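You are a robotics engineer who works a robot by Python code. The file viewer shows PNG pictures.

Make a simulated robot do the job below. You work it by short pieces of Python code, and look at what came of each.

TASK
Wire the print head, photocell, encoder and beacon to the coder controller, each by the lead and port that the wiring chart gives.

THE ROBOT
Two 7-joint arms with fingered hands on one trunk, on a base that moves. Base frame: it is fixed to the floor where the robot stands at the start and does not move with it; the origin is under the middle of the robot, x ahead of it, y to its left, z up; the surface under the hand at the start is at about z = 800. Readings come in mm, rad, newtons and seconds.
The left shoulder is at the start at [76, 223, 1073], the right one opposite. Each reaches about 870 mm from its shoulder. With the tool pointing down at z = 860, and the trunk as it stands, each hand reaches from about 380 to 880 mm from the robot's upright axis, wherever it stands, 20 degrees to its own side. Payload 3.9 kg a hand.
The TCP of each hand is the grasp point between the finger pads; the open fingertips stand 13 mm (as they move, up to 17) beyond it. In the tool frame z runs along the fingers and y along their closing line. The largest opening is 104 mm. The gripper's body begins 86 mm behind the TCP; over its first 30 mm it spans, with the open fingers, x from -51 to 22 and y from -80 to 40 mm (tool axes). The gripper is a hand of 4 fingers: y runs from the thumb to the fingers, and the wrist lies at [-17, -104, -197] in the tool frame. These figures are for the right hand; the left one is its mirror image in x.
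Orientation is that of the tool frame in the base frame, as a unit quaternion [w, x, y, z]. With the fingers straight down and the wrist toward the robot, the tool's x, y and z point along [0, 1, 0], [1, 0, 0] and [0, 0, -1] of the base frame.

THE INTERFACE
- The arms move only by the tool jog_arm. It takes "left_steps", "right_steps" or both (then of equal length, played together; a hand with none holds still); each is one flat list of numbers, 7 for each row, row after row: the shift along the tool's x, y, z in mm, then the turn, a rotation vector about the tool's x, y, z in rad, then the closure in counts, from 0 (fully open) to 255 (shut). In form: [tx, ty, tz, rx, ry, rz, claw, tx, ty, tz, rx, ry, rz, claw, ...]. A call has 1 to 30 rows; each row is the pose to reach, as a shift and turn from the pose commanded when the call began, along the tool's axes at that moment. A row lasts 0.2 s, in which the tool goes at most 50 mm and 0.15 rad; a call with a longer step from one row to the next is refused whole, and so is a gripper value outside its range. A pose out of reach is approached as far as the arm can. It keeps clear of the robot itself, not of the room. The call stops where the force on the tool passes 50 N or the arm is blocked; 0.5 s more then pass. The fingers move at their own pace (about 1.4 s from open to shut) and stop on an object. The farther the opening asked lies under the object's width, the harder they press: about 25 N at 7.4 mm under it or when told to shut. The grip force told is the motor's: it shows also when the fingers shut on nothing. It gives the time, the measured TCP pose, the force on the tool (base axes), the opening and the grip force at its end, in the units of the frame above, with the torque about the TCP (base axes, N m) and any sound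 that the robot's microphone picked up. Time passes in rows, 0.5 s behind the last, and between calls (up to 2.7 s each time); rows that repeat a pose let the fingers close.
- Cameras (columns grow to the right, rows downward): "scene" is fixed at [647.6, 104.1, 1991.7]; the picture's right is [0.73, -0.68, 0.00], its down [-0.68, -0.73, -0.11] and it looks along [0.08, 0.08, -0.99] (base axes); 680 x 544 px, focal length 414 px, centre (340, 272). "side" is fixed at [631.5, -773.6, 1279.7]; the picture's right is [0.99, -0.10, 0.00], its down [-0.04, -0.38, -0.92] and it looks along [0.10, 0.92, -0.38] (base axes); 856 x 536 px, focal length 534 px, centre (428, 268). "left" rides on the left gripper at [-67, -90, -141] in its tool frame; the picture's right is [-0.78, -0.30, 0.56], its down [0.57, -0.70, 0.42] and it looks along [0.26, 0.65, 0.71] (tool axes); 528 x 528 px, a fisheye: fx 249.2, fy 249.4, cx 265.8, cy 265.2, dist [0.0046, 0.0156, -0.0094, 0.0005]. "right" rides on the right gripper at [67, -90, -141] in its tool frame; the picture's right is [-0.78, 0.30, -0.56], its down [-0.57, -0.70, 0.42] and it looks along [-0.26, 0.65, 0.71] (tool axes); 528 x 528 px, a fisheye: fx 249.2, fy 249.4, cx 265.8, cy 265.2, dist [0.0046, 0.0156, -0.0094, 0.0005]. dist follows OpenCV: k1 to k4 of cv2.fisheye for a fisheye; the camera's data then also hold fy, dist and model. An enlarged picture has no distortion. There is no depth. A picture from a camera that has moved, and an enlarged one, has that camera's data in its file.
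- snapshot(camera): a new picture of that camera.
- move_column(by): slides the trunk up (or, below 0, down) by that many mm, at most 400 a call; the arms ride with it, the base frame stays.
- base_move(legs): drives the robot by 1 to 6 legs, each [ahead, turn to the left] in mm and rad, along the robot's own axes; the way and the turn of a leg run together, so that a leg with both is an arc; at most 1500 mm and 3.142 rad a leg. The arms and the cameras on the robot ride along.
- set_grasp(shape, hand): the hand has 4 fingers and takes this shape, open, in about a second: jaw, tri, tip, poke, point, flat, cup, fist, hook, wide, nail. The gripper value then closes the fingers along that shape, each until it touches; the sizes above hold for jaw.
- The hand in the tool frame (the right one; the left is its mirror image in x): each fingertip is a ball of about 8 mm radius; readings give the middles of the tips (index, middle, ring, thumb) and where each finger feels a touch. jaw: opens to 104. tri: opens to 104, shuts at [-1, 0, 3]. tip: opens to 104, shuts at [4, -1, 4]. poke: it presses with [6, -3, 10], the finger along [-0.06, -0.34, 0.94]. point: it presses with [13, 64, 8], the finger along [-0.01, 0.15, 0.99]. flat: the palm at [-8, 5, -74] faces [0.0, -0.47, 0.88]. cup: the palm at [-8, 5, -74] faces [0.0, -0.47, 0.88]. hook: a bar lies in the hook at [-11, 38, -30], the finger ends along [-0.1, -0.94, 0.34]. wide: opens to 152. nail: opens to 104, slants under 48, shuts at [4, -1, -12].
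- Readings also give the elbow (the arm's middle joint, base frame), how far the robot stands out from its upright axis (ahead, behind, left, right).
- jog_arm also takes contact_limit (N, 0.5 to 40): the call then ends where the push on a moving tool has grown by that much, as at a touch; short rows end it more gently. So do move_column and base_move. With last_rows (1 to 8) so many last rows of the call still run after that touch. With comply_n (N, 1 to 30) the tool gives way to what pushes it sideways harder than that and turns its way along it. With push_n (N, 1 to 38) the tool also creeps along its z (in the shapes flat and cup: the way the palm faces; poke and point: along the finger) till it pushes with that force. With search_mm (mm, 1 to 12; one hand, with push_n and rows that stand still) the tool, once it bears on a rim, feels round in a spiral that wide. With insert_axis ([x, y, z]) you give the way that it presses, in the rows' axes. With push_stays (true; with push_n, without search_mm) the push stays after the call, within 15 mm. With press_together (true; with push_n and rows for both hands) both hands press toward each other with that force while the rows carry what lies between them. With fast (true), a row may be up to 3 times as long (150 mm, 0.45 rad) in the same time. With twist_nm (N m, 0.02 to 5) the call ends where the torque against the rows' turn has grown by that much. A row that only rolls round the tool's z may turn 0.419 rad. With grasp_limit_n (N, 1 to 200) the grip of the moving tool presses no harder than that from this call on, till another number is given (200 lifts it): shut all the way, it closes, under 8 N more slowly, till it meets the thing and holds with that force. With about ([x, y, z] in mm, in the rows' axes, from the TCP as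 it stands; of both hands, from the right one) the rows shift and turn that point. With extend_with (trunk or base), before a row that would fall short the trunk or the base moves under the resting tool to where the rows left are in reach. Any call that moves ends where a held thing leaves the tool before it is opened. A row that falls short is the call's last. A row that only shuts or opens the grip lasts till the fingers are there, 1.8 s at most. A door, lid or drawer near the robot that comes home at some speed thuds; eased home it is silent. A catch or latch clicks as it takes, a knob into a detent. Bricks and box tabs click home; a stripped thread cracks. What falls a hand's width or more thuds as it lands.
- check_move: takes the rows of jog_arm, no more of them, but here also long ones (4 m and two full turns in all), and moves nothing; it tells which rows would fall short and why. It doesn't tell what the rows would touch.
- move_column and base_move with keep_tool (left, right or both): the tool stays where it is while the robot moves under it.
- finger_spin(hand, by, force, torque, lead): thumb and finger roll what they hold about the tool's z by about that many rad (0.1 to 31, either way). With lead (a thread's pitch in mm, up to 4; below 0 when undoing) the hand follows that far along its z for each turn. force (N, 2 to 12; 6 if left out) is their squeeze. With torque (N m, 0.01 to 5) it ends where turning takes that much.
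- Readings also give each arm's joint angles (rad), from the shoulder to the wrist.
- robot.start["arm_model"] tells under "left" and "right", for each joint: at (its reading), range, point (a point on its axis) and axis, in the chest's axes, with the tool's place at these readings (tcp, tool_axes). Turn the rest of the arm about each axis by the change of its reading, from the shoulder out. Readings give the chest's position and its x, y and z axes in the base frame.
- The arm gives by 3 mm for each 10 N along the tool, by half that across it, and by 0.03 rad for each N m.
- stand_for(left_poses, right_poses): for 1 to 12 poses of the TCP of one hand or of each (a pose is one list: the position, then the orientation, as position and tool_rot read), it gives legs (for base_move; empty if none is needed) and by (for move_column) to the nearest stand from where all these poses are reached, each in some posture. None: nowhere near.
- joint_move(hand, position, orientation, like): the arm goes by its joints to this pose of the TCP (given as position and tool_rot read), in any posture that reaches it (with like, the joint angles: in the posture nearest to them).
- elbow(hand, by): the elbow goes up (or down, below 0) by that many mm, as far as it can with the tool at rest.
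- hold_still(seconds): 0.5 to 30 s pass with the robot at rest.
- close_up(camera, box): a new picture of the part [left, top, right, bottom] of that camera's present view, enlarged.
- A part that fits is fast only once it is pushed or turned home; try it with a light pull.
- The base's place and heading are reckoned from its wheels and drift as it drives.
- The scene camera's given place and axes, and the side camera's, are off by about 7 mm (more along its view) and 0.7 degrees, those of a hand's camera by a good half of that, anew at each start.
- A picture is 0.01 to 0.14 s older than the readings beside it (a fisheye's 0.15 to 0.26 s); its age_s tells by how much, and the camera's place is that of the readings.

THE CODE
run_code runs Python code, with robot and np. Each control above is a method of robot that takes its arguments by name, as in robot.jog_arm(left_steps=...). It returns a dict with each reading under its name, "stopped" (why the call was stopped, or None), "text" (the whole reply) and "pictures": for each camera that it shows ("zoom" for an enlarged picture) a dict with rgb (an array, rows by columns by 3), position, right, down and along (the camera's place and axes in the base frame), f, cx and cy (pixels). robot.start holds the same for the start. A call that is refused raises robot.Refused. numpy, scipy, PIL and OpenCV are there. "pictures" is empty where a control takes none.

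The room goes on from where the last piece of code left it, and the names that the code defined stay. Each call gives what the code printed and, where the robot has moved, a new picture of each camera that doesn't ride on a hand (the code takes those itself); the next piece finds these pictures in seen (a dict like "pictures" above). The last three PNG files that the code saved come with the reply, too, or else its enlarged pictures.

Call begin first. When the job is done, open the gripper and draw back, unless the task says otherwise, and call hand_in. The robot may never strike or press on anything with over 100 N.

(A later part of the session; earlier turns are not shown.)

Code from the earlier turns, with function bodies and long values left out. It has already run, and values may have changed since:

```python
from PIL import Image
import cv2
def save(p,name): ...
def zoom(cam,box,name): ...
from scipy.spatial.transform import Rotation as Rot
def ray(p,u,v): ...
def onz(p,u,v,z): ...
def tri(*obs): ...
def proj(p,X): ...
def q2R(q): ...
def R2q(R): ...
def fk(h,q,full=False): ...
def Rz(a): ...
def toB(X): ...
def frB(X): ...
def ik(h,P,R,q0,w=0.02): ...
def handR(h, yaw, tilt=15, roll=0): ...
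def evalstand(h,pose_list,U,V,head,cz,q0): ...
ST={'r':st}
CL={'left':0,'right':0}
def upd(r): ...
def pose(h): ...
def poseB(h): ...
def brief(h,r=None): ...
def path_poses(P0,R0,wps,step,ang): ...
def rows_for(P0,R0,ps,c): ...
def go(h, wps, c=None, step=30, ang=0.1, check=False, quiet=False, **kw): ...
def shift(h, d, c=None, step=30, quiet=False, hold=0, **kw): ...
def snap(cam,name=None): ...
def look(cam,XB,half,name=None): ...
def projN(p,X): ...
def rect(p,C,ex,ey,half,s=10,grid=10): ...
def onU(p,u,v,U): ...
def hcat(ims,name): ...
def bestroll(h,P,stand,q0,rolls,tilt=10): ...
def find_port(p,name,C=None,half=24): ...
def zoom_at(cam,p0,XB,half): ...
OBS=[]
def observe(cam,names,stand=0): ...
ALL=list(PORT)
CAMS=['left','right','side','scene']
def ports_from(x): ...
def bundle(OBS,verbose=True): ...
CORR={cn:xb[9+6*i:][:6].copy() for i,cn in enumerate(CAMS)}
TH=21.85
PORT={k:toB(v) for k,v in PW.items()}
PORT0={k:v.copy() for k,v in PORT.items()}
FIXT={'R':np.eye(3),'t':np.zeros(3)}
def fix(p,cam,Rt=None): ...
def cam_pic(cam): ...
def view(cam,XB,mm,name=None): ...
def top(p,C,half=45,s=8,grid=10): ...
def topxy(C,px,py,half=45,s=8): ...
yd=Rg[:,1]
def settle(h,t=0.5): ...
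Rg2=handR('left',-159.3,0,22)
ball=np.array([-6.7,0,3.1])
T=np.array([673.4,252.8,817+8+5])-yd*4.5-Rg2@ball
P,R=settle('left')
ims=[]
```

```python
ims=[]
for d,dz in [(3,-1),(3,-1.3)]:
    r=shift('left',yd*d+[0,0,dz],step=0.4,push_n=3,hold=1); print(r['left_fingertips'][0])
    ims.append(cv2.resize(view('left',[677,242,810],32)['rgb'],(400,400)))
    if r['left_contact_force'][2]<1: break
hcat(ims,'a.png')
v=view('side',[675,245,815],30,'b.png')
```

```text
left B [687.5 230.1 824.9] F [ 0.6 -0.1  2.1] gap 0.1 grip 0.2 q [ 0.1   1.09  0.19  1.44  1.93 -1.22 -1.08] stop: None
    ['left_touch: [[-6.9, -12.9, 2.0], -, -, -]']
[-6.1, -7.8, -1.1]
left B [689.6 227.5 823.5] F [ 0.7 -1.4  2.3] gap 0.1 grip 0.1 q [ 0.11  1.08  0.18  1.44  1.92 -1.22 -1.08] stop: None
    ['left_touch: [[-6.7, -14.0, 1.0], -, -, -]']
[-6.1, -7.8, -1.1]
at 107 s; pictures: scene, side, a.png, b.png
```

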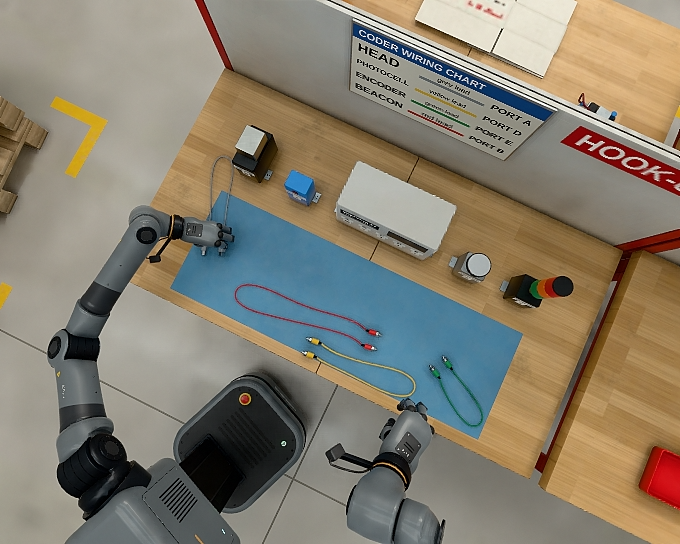

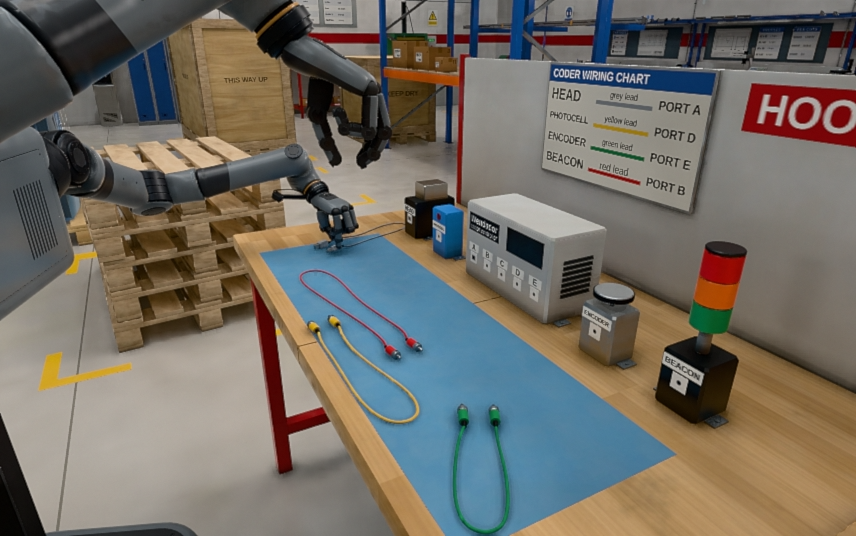

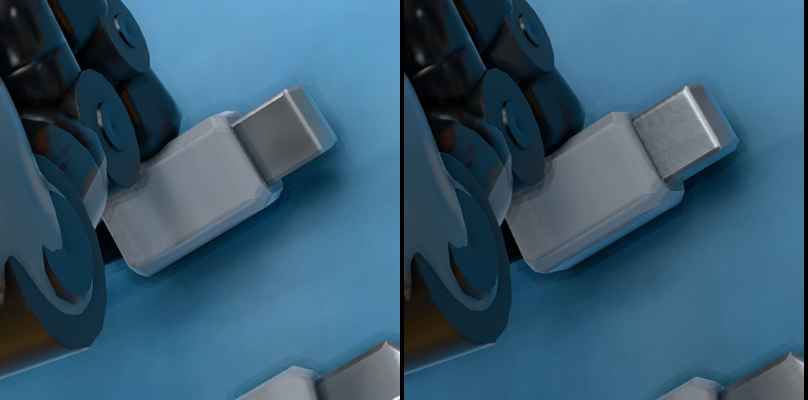

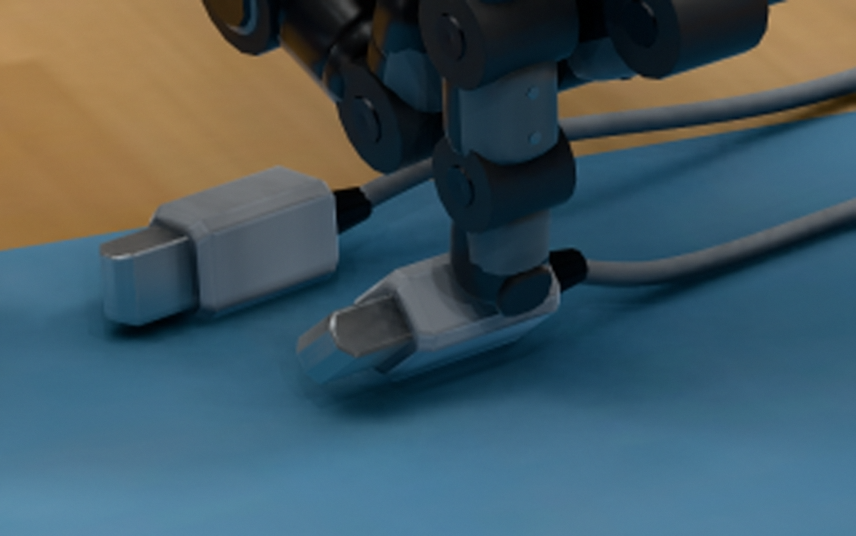

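```python
r=shift('left',yd*3+[0,0,-1.5],step=0.5)
r=shift('left',yd*10+[0,0,0],step=1)
r=shift('left',[0,0,30],step=5)
v=view('left',[677,250,810],50,'a.png')
v=view('side',[675,245,815],30,'b.png')
```

```text
left B [689.5 223.9 819.5] F [-0.6  0.8  0.2] gap 0.1 grip 0.1 q [ 0.12  1.08  0.17  1.43  1.92 -1.21 -1.08] stop: None
left B [693.6 215.9 818.7] F [ 0.7 -0.3 -0.6] gap 0.1 grip 0.2 q [ 0.14  1.07  0.15  1.43  1.9  -1.2  -1.06] stop: None
left B [693.6 214.9 851.6] F [-0.3 -0.1  0.3] gap 0.1 grip 0.1 q [ 0.14  1.11  0.19  1.47  1.91 -1.22 -1.01] stop: None
at 113 s; pictures: scene, side, a.png, b.png
```

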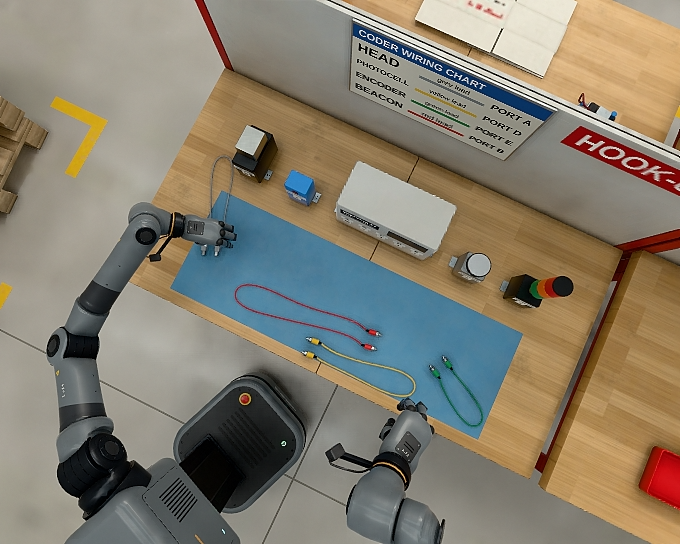

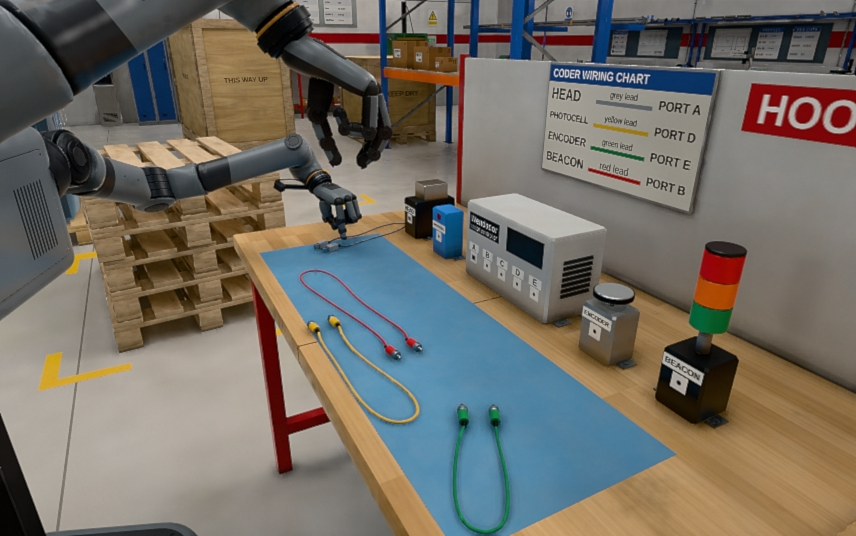

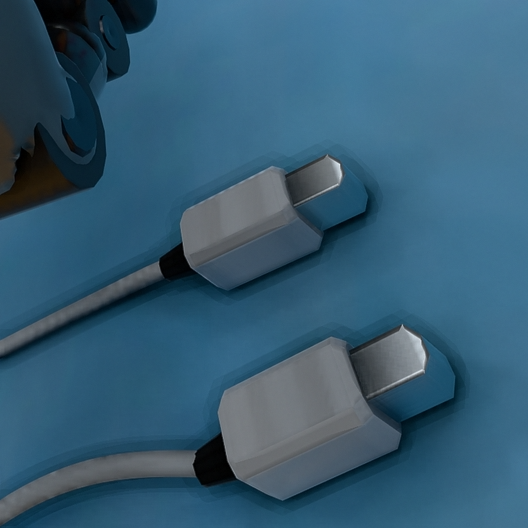

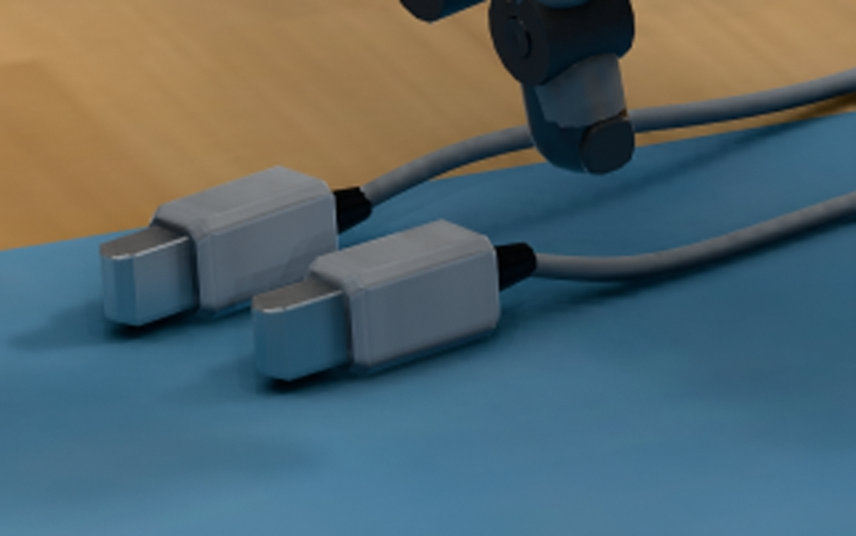

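```python
shift('left',[0,0,30],quiet=True)
upd(robot.set_grasp(shape='tri',hand='left'))
def cur_stand():
    r=ST['r']; c=toB(r['chest position']); ax=np.array(r['chest axes'])[0]
    return (c[0],c[1],np.degrees(np.arctan2(ax[1],ax[0]))-TH,c[2])
print(cur_stand())
q=ST['r']['left_joint angles']
seq=[([680,255,812],handR('left',-159,8)),([690,240,880],handR('left',-110,8,-20)),([720,230,880],handR('left',-60,8,-45)),([800,266,880],handR('left',0,8,-78)),([875,266,850],handR('left',0,8,-78)),([875,100,850],handR('left',0,8,-78)),([875,-51,850],handR('left',0,8,-78))]
for stand in [cur_stand(),(100,-100,-21.5,1100),(150,-150,0,1100)]:
    print(stand)
    for o in evalstand('left',seq,*stand,q): print('  ',o[0],'%.0f %.2f %.2f'%o[1:4],o[4].round())
```

```text
(np.float64(1.2056964186949726), np.float64(-1.5608639101299373), np.float64(-21.85), np.float64(1086.3))
(np.float64(1.2056964186949726), np.float64(-1.5608639101299373), np.float64(-21.85), np.float64(1086.3))
   [ 0.34  1.28 -0.19  1.34  1.87 -1.34 -0.89] 0 0.00 0.66 [ 332.  396. 1019.]
   [ 0.66  1.57 -0.65  1.59  1.68 -1.22  0.29] 0 0.00 0.78 [ 339.  402. 1107.]
   [ 1.2   1.36 -1.23  1.09  1.88 -1.5   0.97] 0 0.00 0.51 [ 402.  335. 1121.]
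   [ 1.01  1.04 -0.3   0.37  1.6  -1.61  1.53] 1 0.03 0.33 [ 428.  288. 1063.]
   [ 1.02  0.98 -0.4   0.36  1.59 -1.27  1.61] 14 0.30 0.32 [ 433.  271. 1052.]
   [ 1.14  0.78 -0.49  0.36  1.59 -1.27  1.74] 7 0.14 0.33 [ 449.  207. 1051.]
   [ 1.23  0.58 -0.62  0.36  1.59 -1.12  1.92] 7 0.13 0.33 [ 451.  141. 1051.]
(100, -100, -21.5, 1100)
   [-0.27  1.29  0.33  1.54  1.93 -1.4  -1.02] 0 0.00 0.61 [ 332.  350. 1028.]
   [-0.4   1.44  0.44  1.82  1.57 -1.34  0.17] 0 0.00 0.66 [ 329.  360. 1076.]
   [ 0.55  1.74 -0.72  1.49  1.95 -1.41  0.91] 0 0.00 0.60 [ 405.  322. 1151.]
   [ 0.37  1.36 -0.15  0.89  2.02 -1.59  1.57] 0 0.00 0.42 [ 429.  306. 1056.]
   [ 0.84  1.11 -0.19  0.36  1.58 -1.54  1.4 ] 7 0.15 0.32 [ 503.  226. 1059.]
   [ 0.65  1.13 -0.37  0.96  1.85 -1.4   1.81] 0 0.00 0.61 [ 481.  246. 1026.]
   [ 0.71  1.03 -0.51  1.23  1.75 -1.2   2.13] 0 0.00 0.81 [ 494.  218. 1012.]
(150, -150, 0, 1100)
   [ 0.49  1.28 -0.43  1.44  1.97 -1.4  -1.07] 0 0.00 0.61 [ 334.  336. 1039.]
   [ 0.8   1.56 -0.82  1.77  1.73 -1.19  0.11] 0 0.00 0.75 [ 327.  346. 1126.]
   [ 1.25  1.35 -1.3   1.37  1.88 -1.46  0.88] 0 0.00 0.55 [ 403.  308. 1140.]
   [ 1.03  1.   -0.65  0.59  1.91 -1.66  1.46] 0 0.00 0.34 [ 449.  265. 1065.]
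   [ 1.12  0.81 -0.48  0.36  1.59 -1.45  1.43] 10 0.23 0.32 [ 483.  219. 1063.]
   [ 1.08  0.73 -0.65  0.67  1.77 -1.46  1.69] 0 0.00 0.55 [ 488.  201. 1040.]
   [ 1.03  0.67 -0.76  1.04  1.72 -1.25  2.04] 0 0.00 0.76 [ 487.  188. 1017.]
at 114 s; pictures: scene, side
```

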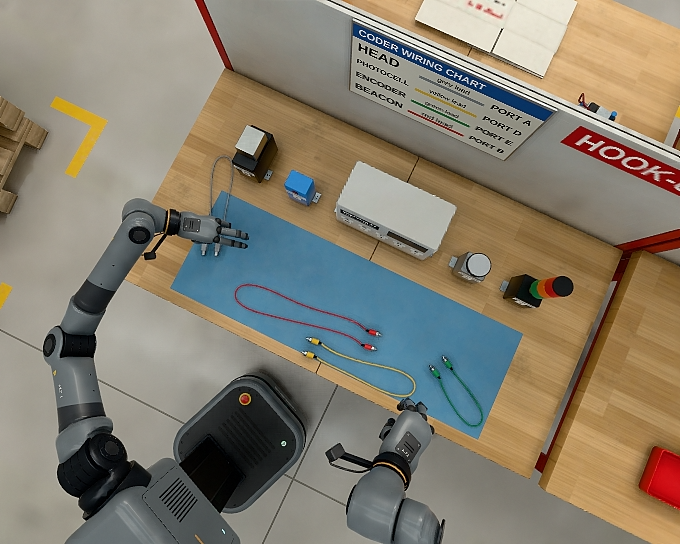

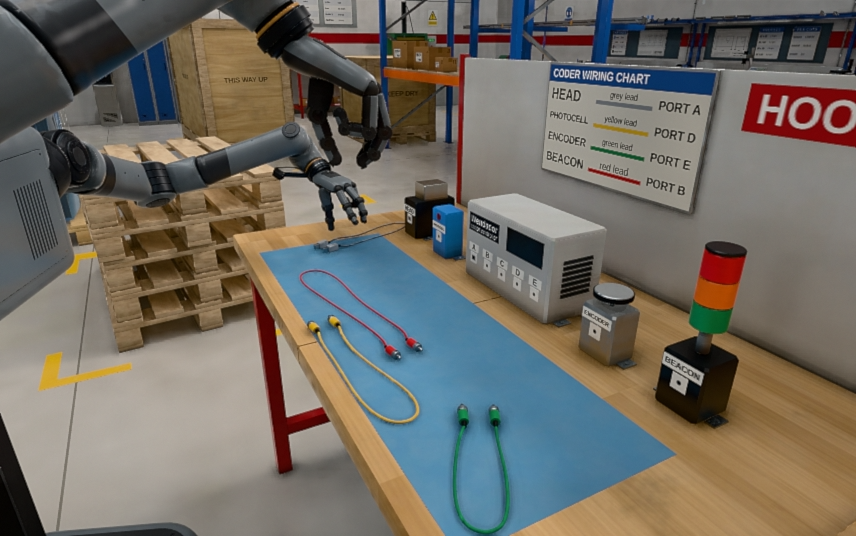

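```python
go('left',[([660,230,980],handR('left',-140,0,0)),([520,300,980],handR('left',-100,0,0))])
go('right',[([420,-400,1130],handR('right',60,0,0))])
r=upd(robot.base_move(legs=[[200,0]])); print(r['robot x, y, heading'],r['stopped'],cur_stand())
def relocate(stand,poses,h='left'):
    rows=[]
    for P,R in poses:
        go(h,[(P,R)]); settle(h)
        rows.append(observe(h,ALL,stand))
    return rows
rows=relocate(1,[([700,250,900],handR('left',-75,10,0)),([720,0,900],handR('left',-90,0,0))])
rows+=relocate(1,[([720,-330,920],handR('right',65,0,0)),([720,-250,900],handR('right',35,10,20)),([720,-450,900],handR('right',60,-10,-10))],'right')
go('right',[([560,-450,1130],handR('right',50,0,0))])
Image.fromarray(np.vstack(rows)).save('a.png')
```

```text
left B [520.9 300.7 977.8] F [-0.8  1.  -0.4] gap 96.2 grip 0.1 q [-0.62  1.07  0.98  2.43  1.27 -1.49  0.47] stop: None
right B [ 418.8 -400.1 1130.9] F [0.5 0.4 0.6] gap 16.8 grip 0.2 q [ 1.63  1.48 -0.99  1.76 -1.64  1.56 -2.34] stop: None
[204.8, -0.8, 0.007] None (np.float64(187.3948720164906), np.float64(-76.219760836171), np.float64(-21.632277085819215), np.float64(1085.7))
left B [701.6 251.3 899.8] F [-0.  -0.5  0.1] gap 96.2 grip 0.1 q [-0.72  0.85  0.78  2.48  0.9  -1.37  0.84] stop: None
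left ['head', 'photo', 'A']
left B [713.9  66.1 897.7] F [-0.7 -0.1  0.4] gap 96.2 grip 0.2 q [ 0.1   0.23  0.07  2.48 -0.02 -1.99  0.45] stop: stopped in row 8 (left hand): the arm was blocked (forearm on something outside); the commanded pose is now the measured one
    ['the left forearm leant on something, up to 17 N', 'stops so far: 1', 'stopped in row 8 (left hand): the arm was blocked (forearm on something outside); the commanded pose is now the measured one']
left ['photo', 'A', 'B', 'C', 'D', 'E']
right B [ 718.6 -330.7  920.4] F [-0.6 -0.4  0.4] gap 16.8 grip 0.1 q [ 1.48  0.93 -1.22  1.71 -2.06  1.35 -1.94] stop: None
    ['the left forearm leant on something, up to 4 N', 'stops so far: 1']
right ['B', 'C', 'D', 'E', 'enc']
right B [ 720.8 -248.   897.2] F [-0.2 -0.1  0.3] gap 16.8 grip 0.0 q [ 1.45  0.67 -1.16  1.48 -1.89  1.54 -1.4 ] stop: None
    ['the left forearm leant on something, up to 4 N', 'stops so far: 1']
right ['A', 'B', 'C', 'D', 'E', 'enc', 'bea']
right B [ 719.1 -451.   901. ] F [-0.   0.2  0.1] gap 16.8 grip 0.0 q [ 1.48  1.09 -1.35  1.75 -2.27  1.31 -1.93] stop: None
    ['the left forearm leant on something, up to 9 N', 'stops so far: 1']
right ['E', 'enc', 'bea']
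right B [ 561.5 -447.2 1129.7] F [1.3 0.5 0.1] gap 16.8 grip 0.1 q [ 1.71  1.55 -1.02  1.94 -1.62  1.69 -2.07] stop: None
    ['the left forearm leant on something, up to 11 N', 'stops so far: 1']
at 145 s; pictures: scene, side, a.png
```

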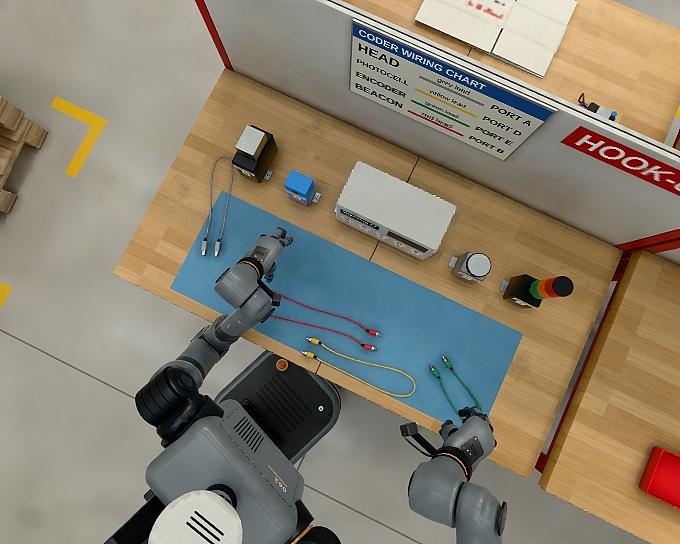

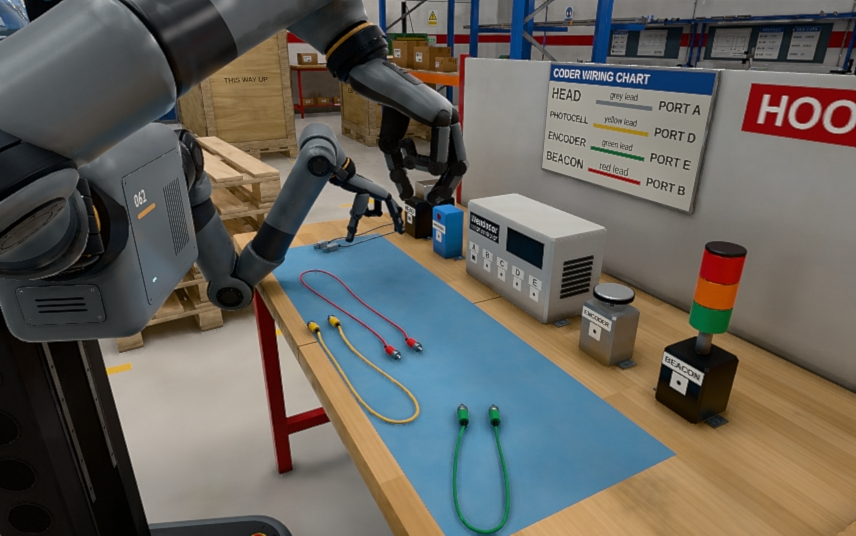

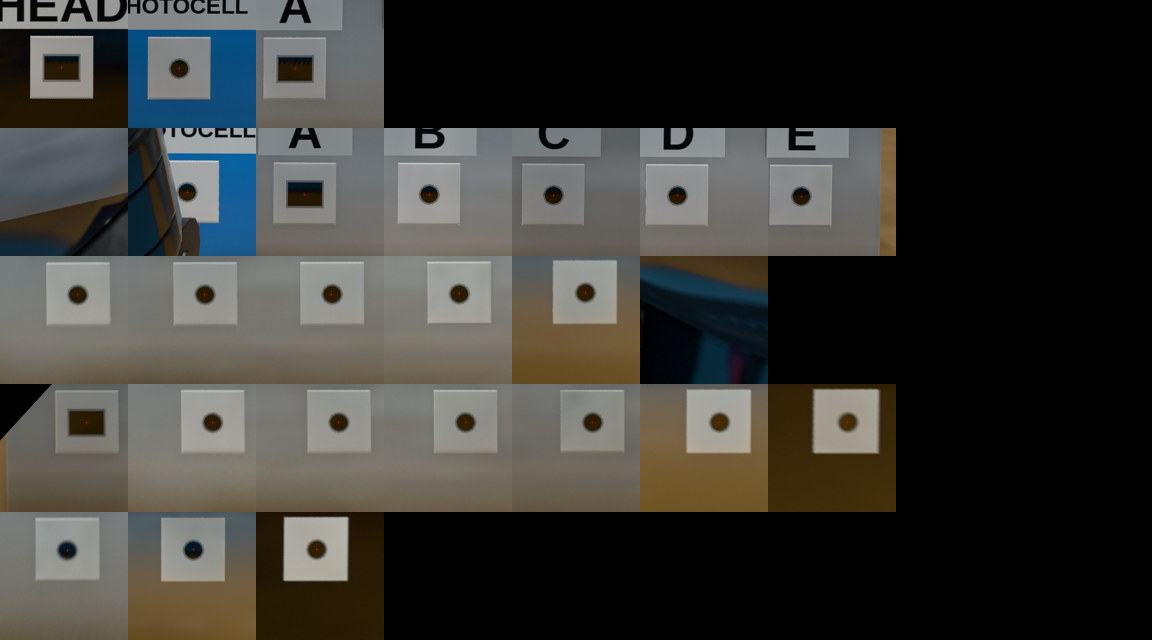

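```python
print(toB(ST['r']['left_elbow']))
r=upd(robot.move_column(by=140)); brief('left'); print(toB(r['left_elbow']))
r=upd(robot.elbow(hand='left',by=150)); brief('left'); print(toB(r['left_elbow']), cur_stand())
```

```text
[414.96 140.67 807.3 ]
left B [ 713.7   65.7 1037.4] F [ 0.1  1.1 -0.5] gap 96.2 grip 0.1 q [ 0.1   0.23  0.07  2.48 -0.02 -1.99  0.45] stop: None
    ['the left forearm leant on something, up to 8 N', 'stops so far: 1']
[416.84 144.01 945.7 ]
left B [ 715.2   66.2 1037.9] F [-0.3  0.8 -0.3] gap 96.2 grip 0.0 q [ 0.07  0.33  0.06  2.5   0.07 -1.98  0.55] stop: None
    ['left hand out of reach, approached as far as the arm can: row 1', 'stops so far: 1']
[418.95 173.44 955.7 ] (np.float64(189.2888692958109), np.float64(-76.33278431128663), np.float64(-21.632277085819215), np.float64(1225.0))
at 150 s; pictures: scene, side
```

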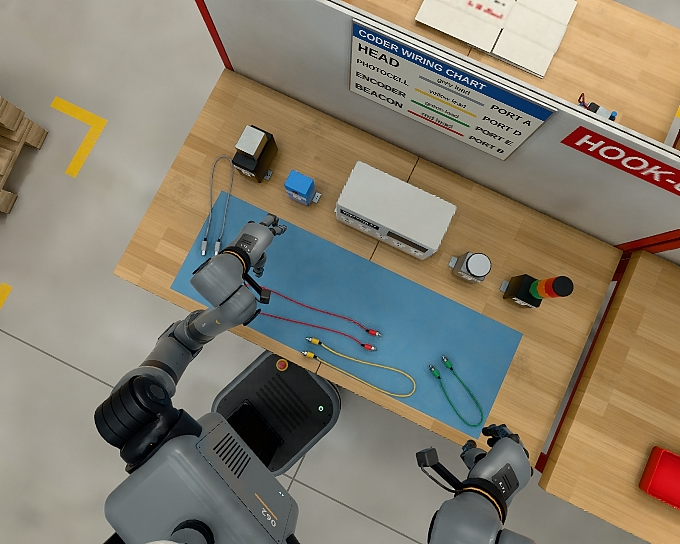

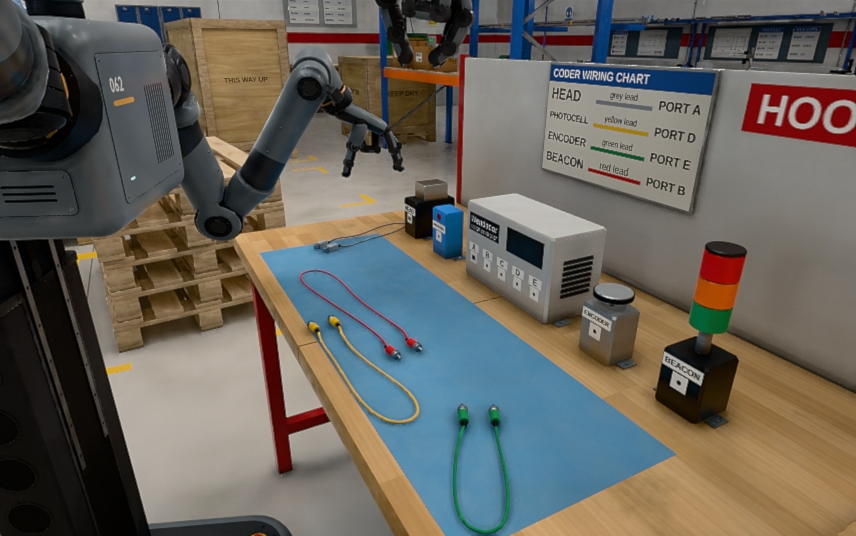

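```python
class Abort(Exception): pass
def guard(r,h):
    t=r['text']
    if 'leant' in t or 'blocked' in t or 'out of reach' in t or r[h+'_elbow'][2]<890:
        brief(h); raise Abort('guard')
def go(h,wps,c=None,step=30,ang=0.1,check=False,quiet=False,**kw):
    if c is not None and not check: CL[h]=c
    P0,R0=poseB(h); wps=[(np.array(P,float),R) for P,R in wps]
    if check:
        ps=path_poses(P0,R0,wps,80,0.3)
        t=robot.check_move(**{h+'_steps':rows_for(P0,R0,ps,CL[h])})['text']; print(t.split('\n'+h+' fingertips')[0]); return 'every row is in reach' in t
    ps=path_poses(P0,R0,wps,step,ang)
    while ps:
        ch,ps=ps[:15],ps[15:]
        P0,R0=poseB(h)
        r=upd(robot.jog_arm(**{h+'_steps':rows_for(P0,R0,ch,CL[h])},**kw))
        guard(r,h)
        if r['stopped']:
            brief(h)
            if 'contact_limit' not in kw: raise Abort('stopped')
            return r
    if not quiet: brief(h)
    return r
def brief(h,r=None):
    r=r or ST['r']; P=toB(r[h+'_position'])
    print(h,'B',P.round(1),'F',toB(r[h+'_contact_force']).round(1),'gap',r[h+'_finger_gap'],'grip',r[h+'_grip_force'],'q',np.array(r[h+'_joint angles']),'elb',toB(r[h+'_elbow']).round())
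    ex=[l for l in r['text'].split('\n') if not any(l.startswith(k) for k in ('time_s','left_','right_','trunk','robot x','stands','chest','left joints','right joints','stops so far'))]
    ex+=[l for l in r['text'].split('\n') if l.startswith(h+'_touch')]
    if ex: print('   ',ex)
xb=bundle(OBS)
def apply_bundle(xb,stand):
    global CORR,PORT,FIXT,PORT0,YAW
    CORR={cn:xb[9+6*i:][:6].copy() for i,cn in enumerate(CAMS)}
    PORT0=ports_from(xb[:9]); s=xb[33+3*(stand-1):][:3] if stand else np.zeros(3)
    PORT={k:X+[s[0]+s[2]*X[1]/1000,s[1],0] for k,X in PORT0.items()}
    Rr=Rot.from_rotvec([0,0,-s[2]/1000]).as_matrix(); c0=np.array([xb[0],0,0])
    FIXT={'R':Rr,'t':frB(c0+[s[0],s[1],0]-Rr@c0)}
    YAW=-np.degrees((s[2]+xb[1])/1000)
    print({k:v.round(1) for k,v in PORT.items()},YAW)
apply_bundle(xb,1)
```

```text
scene head [ 0.48 -0.67 -0.25]
scene photo [-0.29  0.63  0.14]
scene enc [ 0.53 -0.25  0.19]
cost 46.4723853403282 ports [ 893.07   -0.43  849.06  265.93  105.39 -155.29   52.12 -415.88 -576.61] [0.58 1.76 0.94 0.57 0.5  0.55 0.09 0.84 1.18]
left [-2.71 -3.77 -6.87  7.16 -3.52  3.19] [0.59 0.67 1.02 1.41 1.02 1.6 ]
right [ 2.43 -0.31  7.8   5.46 -1.26 -2.04] [0.82 0.77 1.02 2.13 1.65 1.93]
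side [ 2.02 -6.15  0.45 -5.35 -2.36 -2.88] [3.33 2.64 4.11 2.5  5.7  1.83]
scene [  1.04   2.75 -11.97  -7.79  -1.28   7.04] [4.88 3.51 2.18 3.01 4.33 1.62]
stands [ 1.45 -0.66 -0.14]
view rms [0.2  0.26 0.22 0.84 0.62 0.64]
{'head': array([894.4, 265.3, 849.1]), 'photo': array([894.5, 104.7, 849.1]), 'A': array([894.6, -51.7, 849.1]), 'B': array([ 894.6, -103.8,  849.1]), 'C': array([ 894.6, -155.9,  849.1]), 'D': array([ 894.6, -208.1,  849.1]), 'E': array([ 894.7, -260.2,  849.1]), 'enc': array([ 894.8, -416.5,  849.1]), 'bea': array([ 894.9, -577.3,  849.1])} 0.032666519684711896
at 150 s; pictures: none, as the robot has not moved
```

```python
for o in evalstand('left',seq,*cur_stand(),[0,1.2,0,1.6,1.8,-1.2,-0.8]): print('  ',o[0],'%.0f %.2f %.2f'%o[1:4],o[4].round())
wp=[([720,200,1000],handR('left',-130,0,0)),([690,260,900],handR('left',-159,8,0))]
if go('left',wp,check=True): go('left',wp,c=170)
settle('left')
g2=view('left',[665,270,810],65); 
C=[668,272,816.5]
hcat([top(g2,C,40,8)],'a.png')
print(ST['r']['left_fingertips'],ST['r']['left_finger_gap'])
```

```text
[-0.49  0.95  0.35  1.76  1.66 -1.29 -1.08] 0 0.00 0.66 [ 339.  358. 1080.]
   [-0.56  0.99  0.39  2.1   1.16 -1.32  0.18] 0 0.00 0.42 [ 330.  367. 1096.]
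   [-0.34  1.66 -0.1   1.81  1.77 -1.11  1.06] 0 0.00 0.70 [ 444.  374. 1244.]
   [-0.2   1.15  0.2   1.31  1.9  -1.38  1.58] 0 0.00 0.63 [ 423.  358. 1112.]
   [ 0.36  1.06 -0.11  0.7   1.79 -1.47  1.37] 0 0.00 0.54 [ 529.  291. 1106.]
   [ 0.17  1.02 -0.17  1.35  1.71 -1.18  1.85] 0 0.00 0.83 [ 491.  303. 1077.]
   [ 0.3   0.84 -0.32  1.51  1.43 -1.08  2.18] 0 0.00 0.82 [ 511.  254. 1044.]
every row is in reach
left B [688.4 261.8 897.1] F [-0.9  0.2  0.2] gap 32.5 grip 0.0 q [-0.33  0.72  0.64  1.87  1.48 -1.71 -0.95] elb [ 348.  319. 1026.]
[[-8.8, 24.8, 3.9], [11.3, 25.7, 4.3], [29.2, -6.2, -53.9], [0.3, -24.2, 3.6]] 32.5
at 156 s; pictures: scene, side, a.png
```

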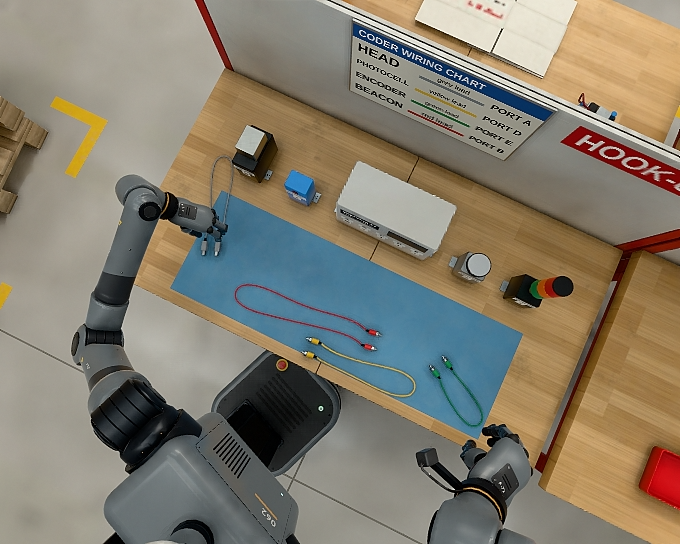

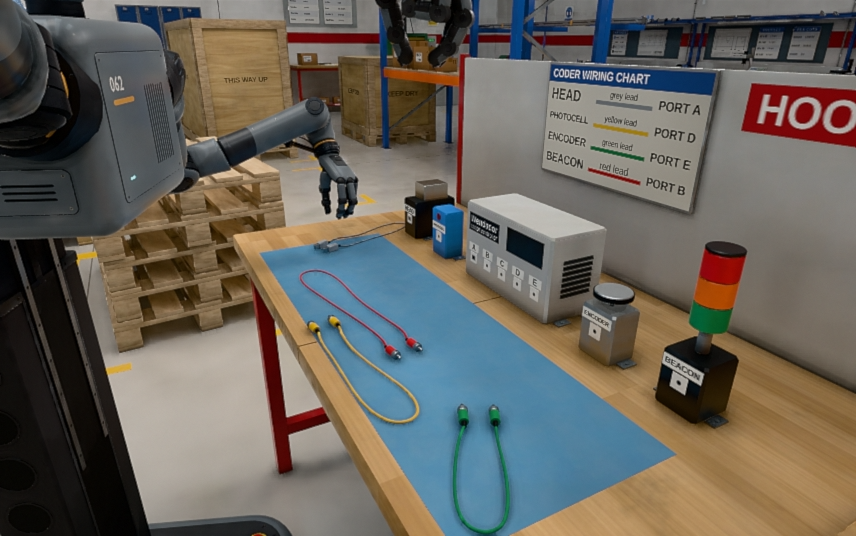

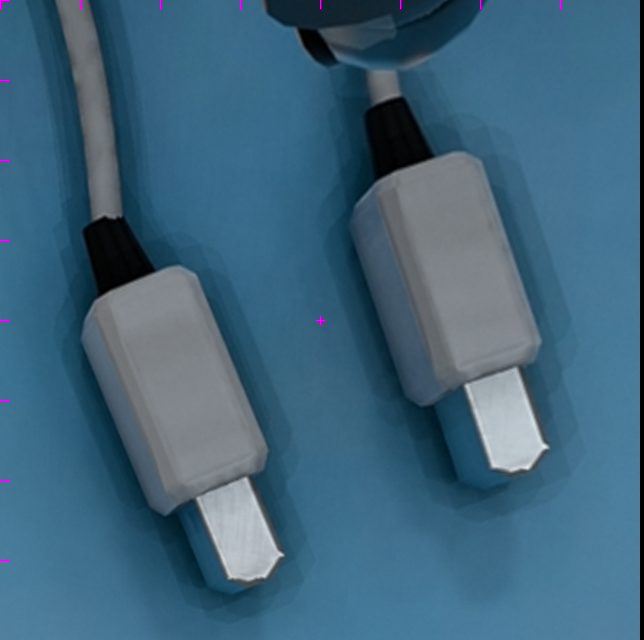

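```python
def goto_exact(h,T,R,c=None,n=2,tol=0.7):
    go(h,[(T,R)],c=c,quiet=True)
    for i in range(n):
        P,Rn=settle(h); e=np.array(T)-P; er=Rot.from_matrix(Rn.T@R).as_rotvec()
        if np.linalg.norm(e)<tol and np.linalg.norm(er)<0.008: break
        r=upd(robot.jog_arm(**{h+'_steps':[float(x) for x in list(Rn.T@e)+list(er)+[CL[h]]]*2})); guard(r,h)
    P,Rn=settle(h); print('err',(P-np.array(T)).round(1),np.degrees(Rot.from_matrix(Rn@R.T).as_rotvec()).round(1))
def dirv(yaw): return np.array([np.cos(np.radians(yaw)),np.sin(np.radians(yaw)),0])
yaw=-162.6; Rp=handR('left',yaw,10,0)
T=np.array([674.9,254.5,0])-dirv(yaw)*4+[0,0,838]
goto_exact('left',T,Rp,c=200)
print(ST['r']['left_fingertips'],ST['r']['left_finger_gap'])
r=shift('left',[0,0,-14],step=3,contact_limit=2)
if not r['stopped']: r=shift('left',[0,0,-11],step=1,contact_limit=2)
P,R=settle('left'); print(P-T)
v=view('left',[675,254,810],35,'a.png')
v=view('side',[675,254,815],30,'b.png')
```

```text
err [ 0.1 -0.5 -0.2] [-0.1 -0.2 -0.1]
[[-7.7, 19.5, 4.2], [10.4, 19.6, 3.3], [29.2, -7.4, -54.4], [0.1, -19.3, 3.1]] 22.7
left B [678.7 254.7 823.8] F [-0.1 -0.2 -0.2] gap 22.7 grip 0.0 q [-0.31  0.68  0.51  1.75  1.42 -1.65 -1.11] elb [ 348.  305. 1018.]
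left B [678.9 255.  815.7] F [ 0.  -1.   1.9] gap 22.6 grip 0.1 q [-0.31  0.68  0.5   1.72  1.41 -1.63 -1.13] elb [ 351.  304. 1017.]
    ['left_touch: [-, [15.4, 15.8, 12.7], -, -]']
[  0.14  -0.74 -22.3 ]
at 164 s; pictures: scene, side, a.png, b.png
```

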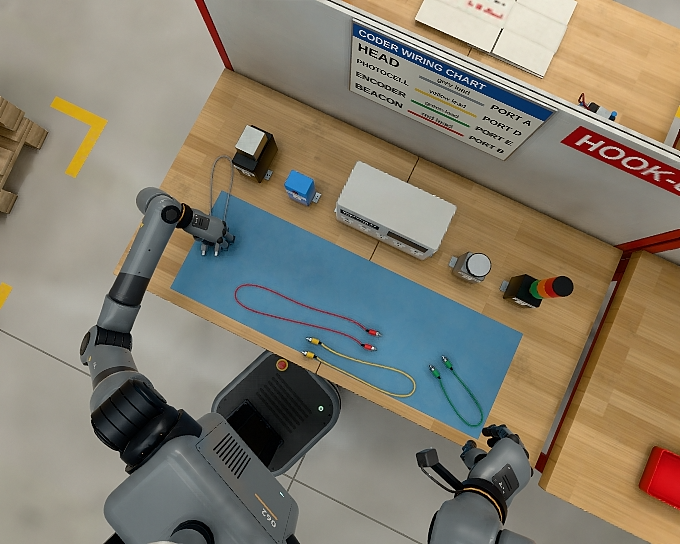

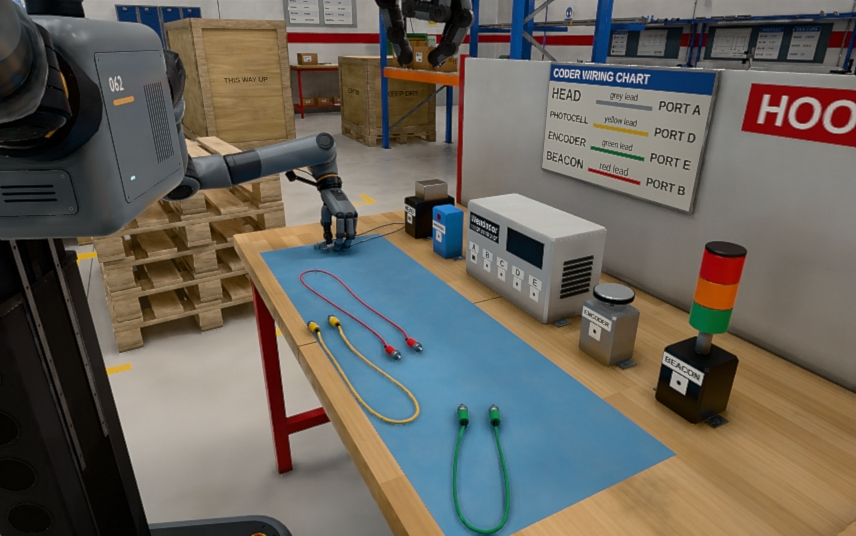

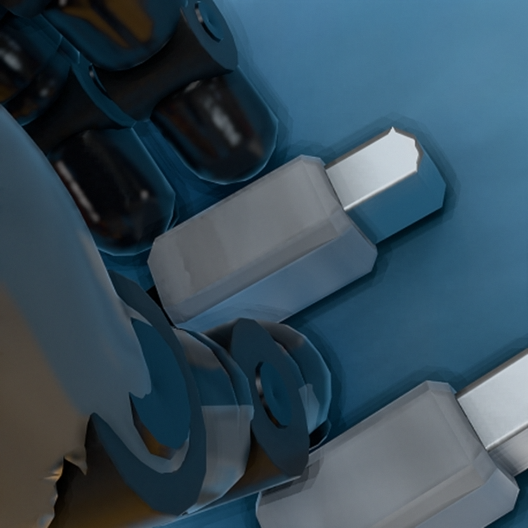

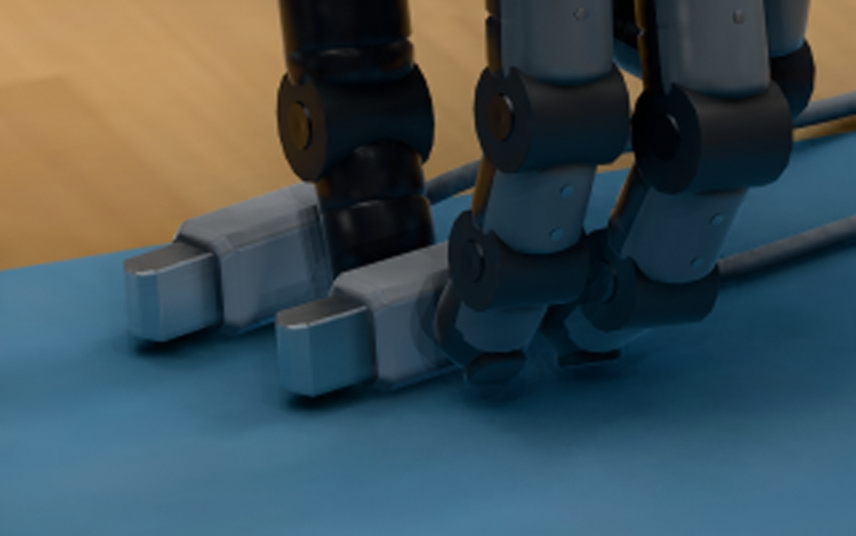

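```python
def close(h,n=15,c=255):
    CL[h]=c
    r=upd(robot.jog_arm(**{h+'_steps':[0,0,0,0,0,0,c]*3},grasp_limit_n=n)); brief(h); print(r[h+'_fingertips']); return r
shift('left',dirv(yaw)*0.7+[0,0,0.6],quiet=True)
close('left',15)
G=poseB('left')
v1=view('left',[675,254,810],35)
r=shift('left',[0,0,30],step=5); print(r['left_fingertips'])
v2=view('left',[675,254,840],35)
hcat([v1['rgb'],v2['rgb']],'a.png')
v=view('side',[675,254,835],40,'b.png')
```

```text
left B [678.3 255.  814.1] F [ 0.3 -0.6  1. ] gap 8.6 grip 14.8 q [-0.31  0.67  0.5   1.73  1.41 -1.63 -1.13] elb [ 352.  305. 1016.]
    ['left_touch: [[-8.1, 5.9, 3.6], [9.7, 5.4, 3.9], -, [-0.3, -8.6, 2.9]]']
[[-8.1, 12.2, 4.4], [11.1, 11.1, 3.6], [30.3, -7.0, -59.9], [-0.5, -13.6, 3.3]]
left B [677.7 254.9 845.5] F [-0.4  0.4  1.1] gap 9.3 grip 15.3 q [-0.32  0.69  0.54  1.79  1.45 -1.68 -1.07] elb [ 348.  311. 1020.]
    ['left_touch: [[-8.4, 6.4, 3.9], [8.9, 6.1, 4.3], -, [0.5, -8.0, 3.0]]']
[[-8.1, 12.2, 4.4], [11.1, 11.1, 3.6], [29.7, -4.9, -62.6], [-0.5, -13.6, 3.3]]
at 167 s; pictures: scene, side, a.png, b.png
```

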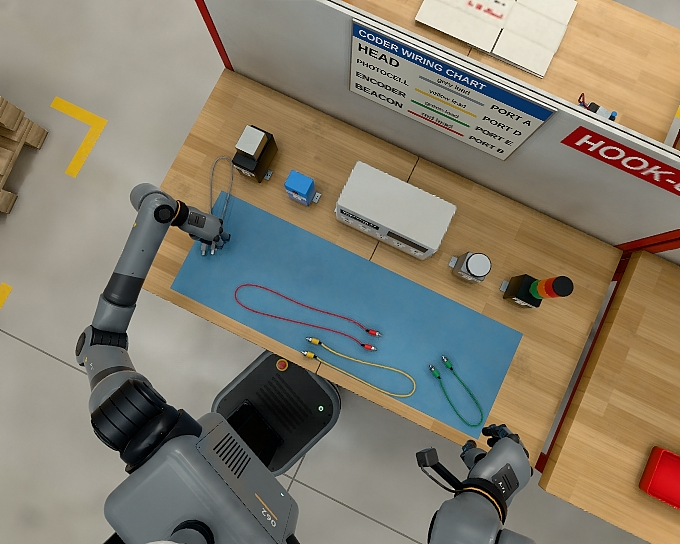

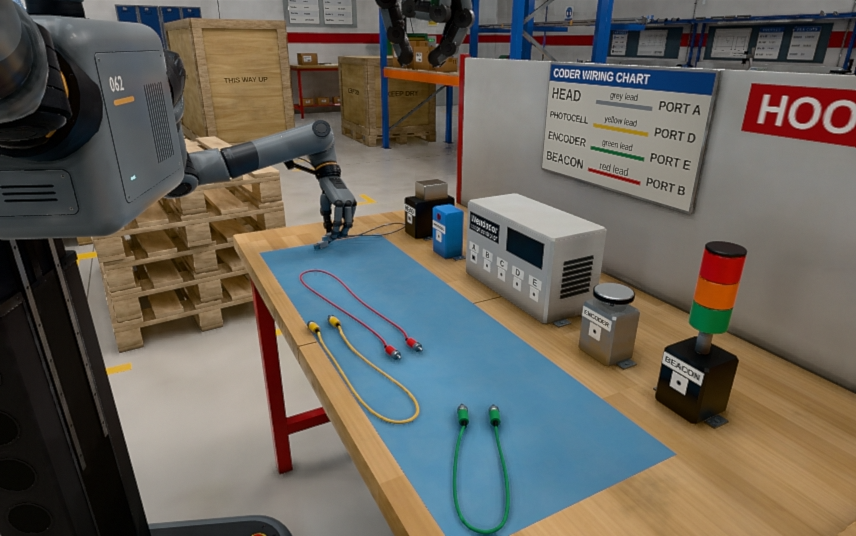

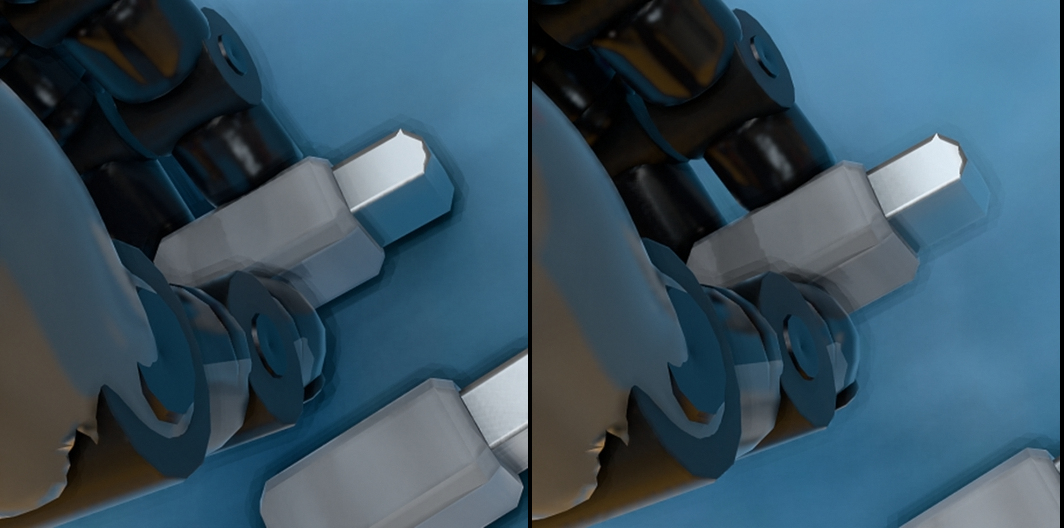

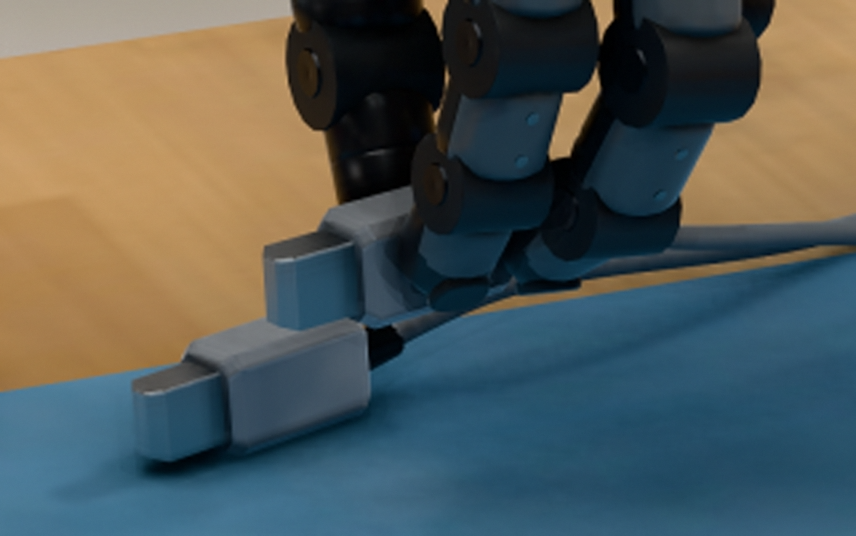

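```python
wp=[([680,250,890],handR('left',-160,10,0)),([690,190,890],handR('left',-115,10,-15)),([710,110,890],handR('left',-65,10,-40))]
if go('left',wp,check=True): go('left',wp,step=15,ang=0.08)
wp=[([750,30,890],handR('left',-25,10,-60)),([800,-40,890],handR('left',0,10,-85))]
if go('left',wp,check=True): go('left',wp,step=15,ang=0.08)
P,R=settle('left')
v=view('left',P,35,'a.png')
v=view('side',P+[0,0,-20],70,'b.png')
v=view('scene',[780,150,800],200,'c.png')
```

```text
every row is in reach
left B [709.1 110.1 889.4] F [-0.2  0.6 -0.1] gap 9.3 grip 14.6 q [-0.13  0.81  0.12  2.07  0.99 -1.77  1.22] elb [ 409.  305. 1026.]
    ['left_touch: [[-7.9, 6.4, 3.5], [9.3, 6.3, 4.2], -, [0.2, -7.5, 3.0]]']
every row is in reach
left B [799.5 -40.1 891.5] F [0.  0.  0.3] gap 9.3 grip 14.9 q [ 0.01  0.35  0.19  1.88  1.08 -1.47  2.15] elb [403. 189. 955.]
    ['left_touch: [[-7.6, 7.0, 3.8], [8.4, 7.2, 3.8], -, [-0.2, -7.2, 2.6]]']
at 179 s; pictures: scene, side, a.png, b.png, c.png
```

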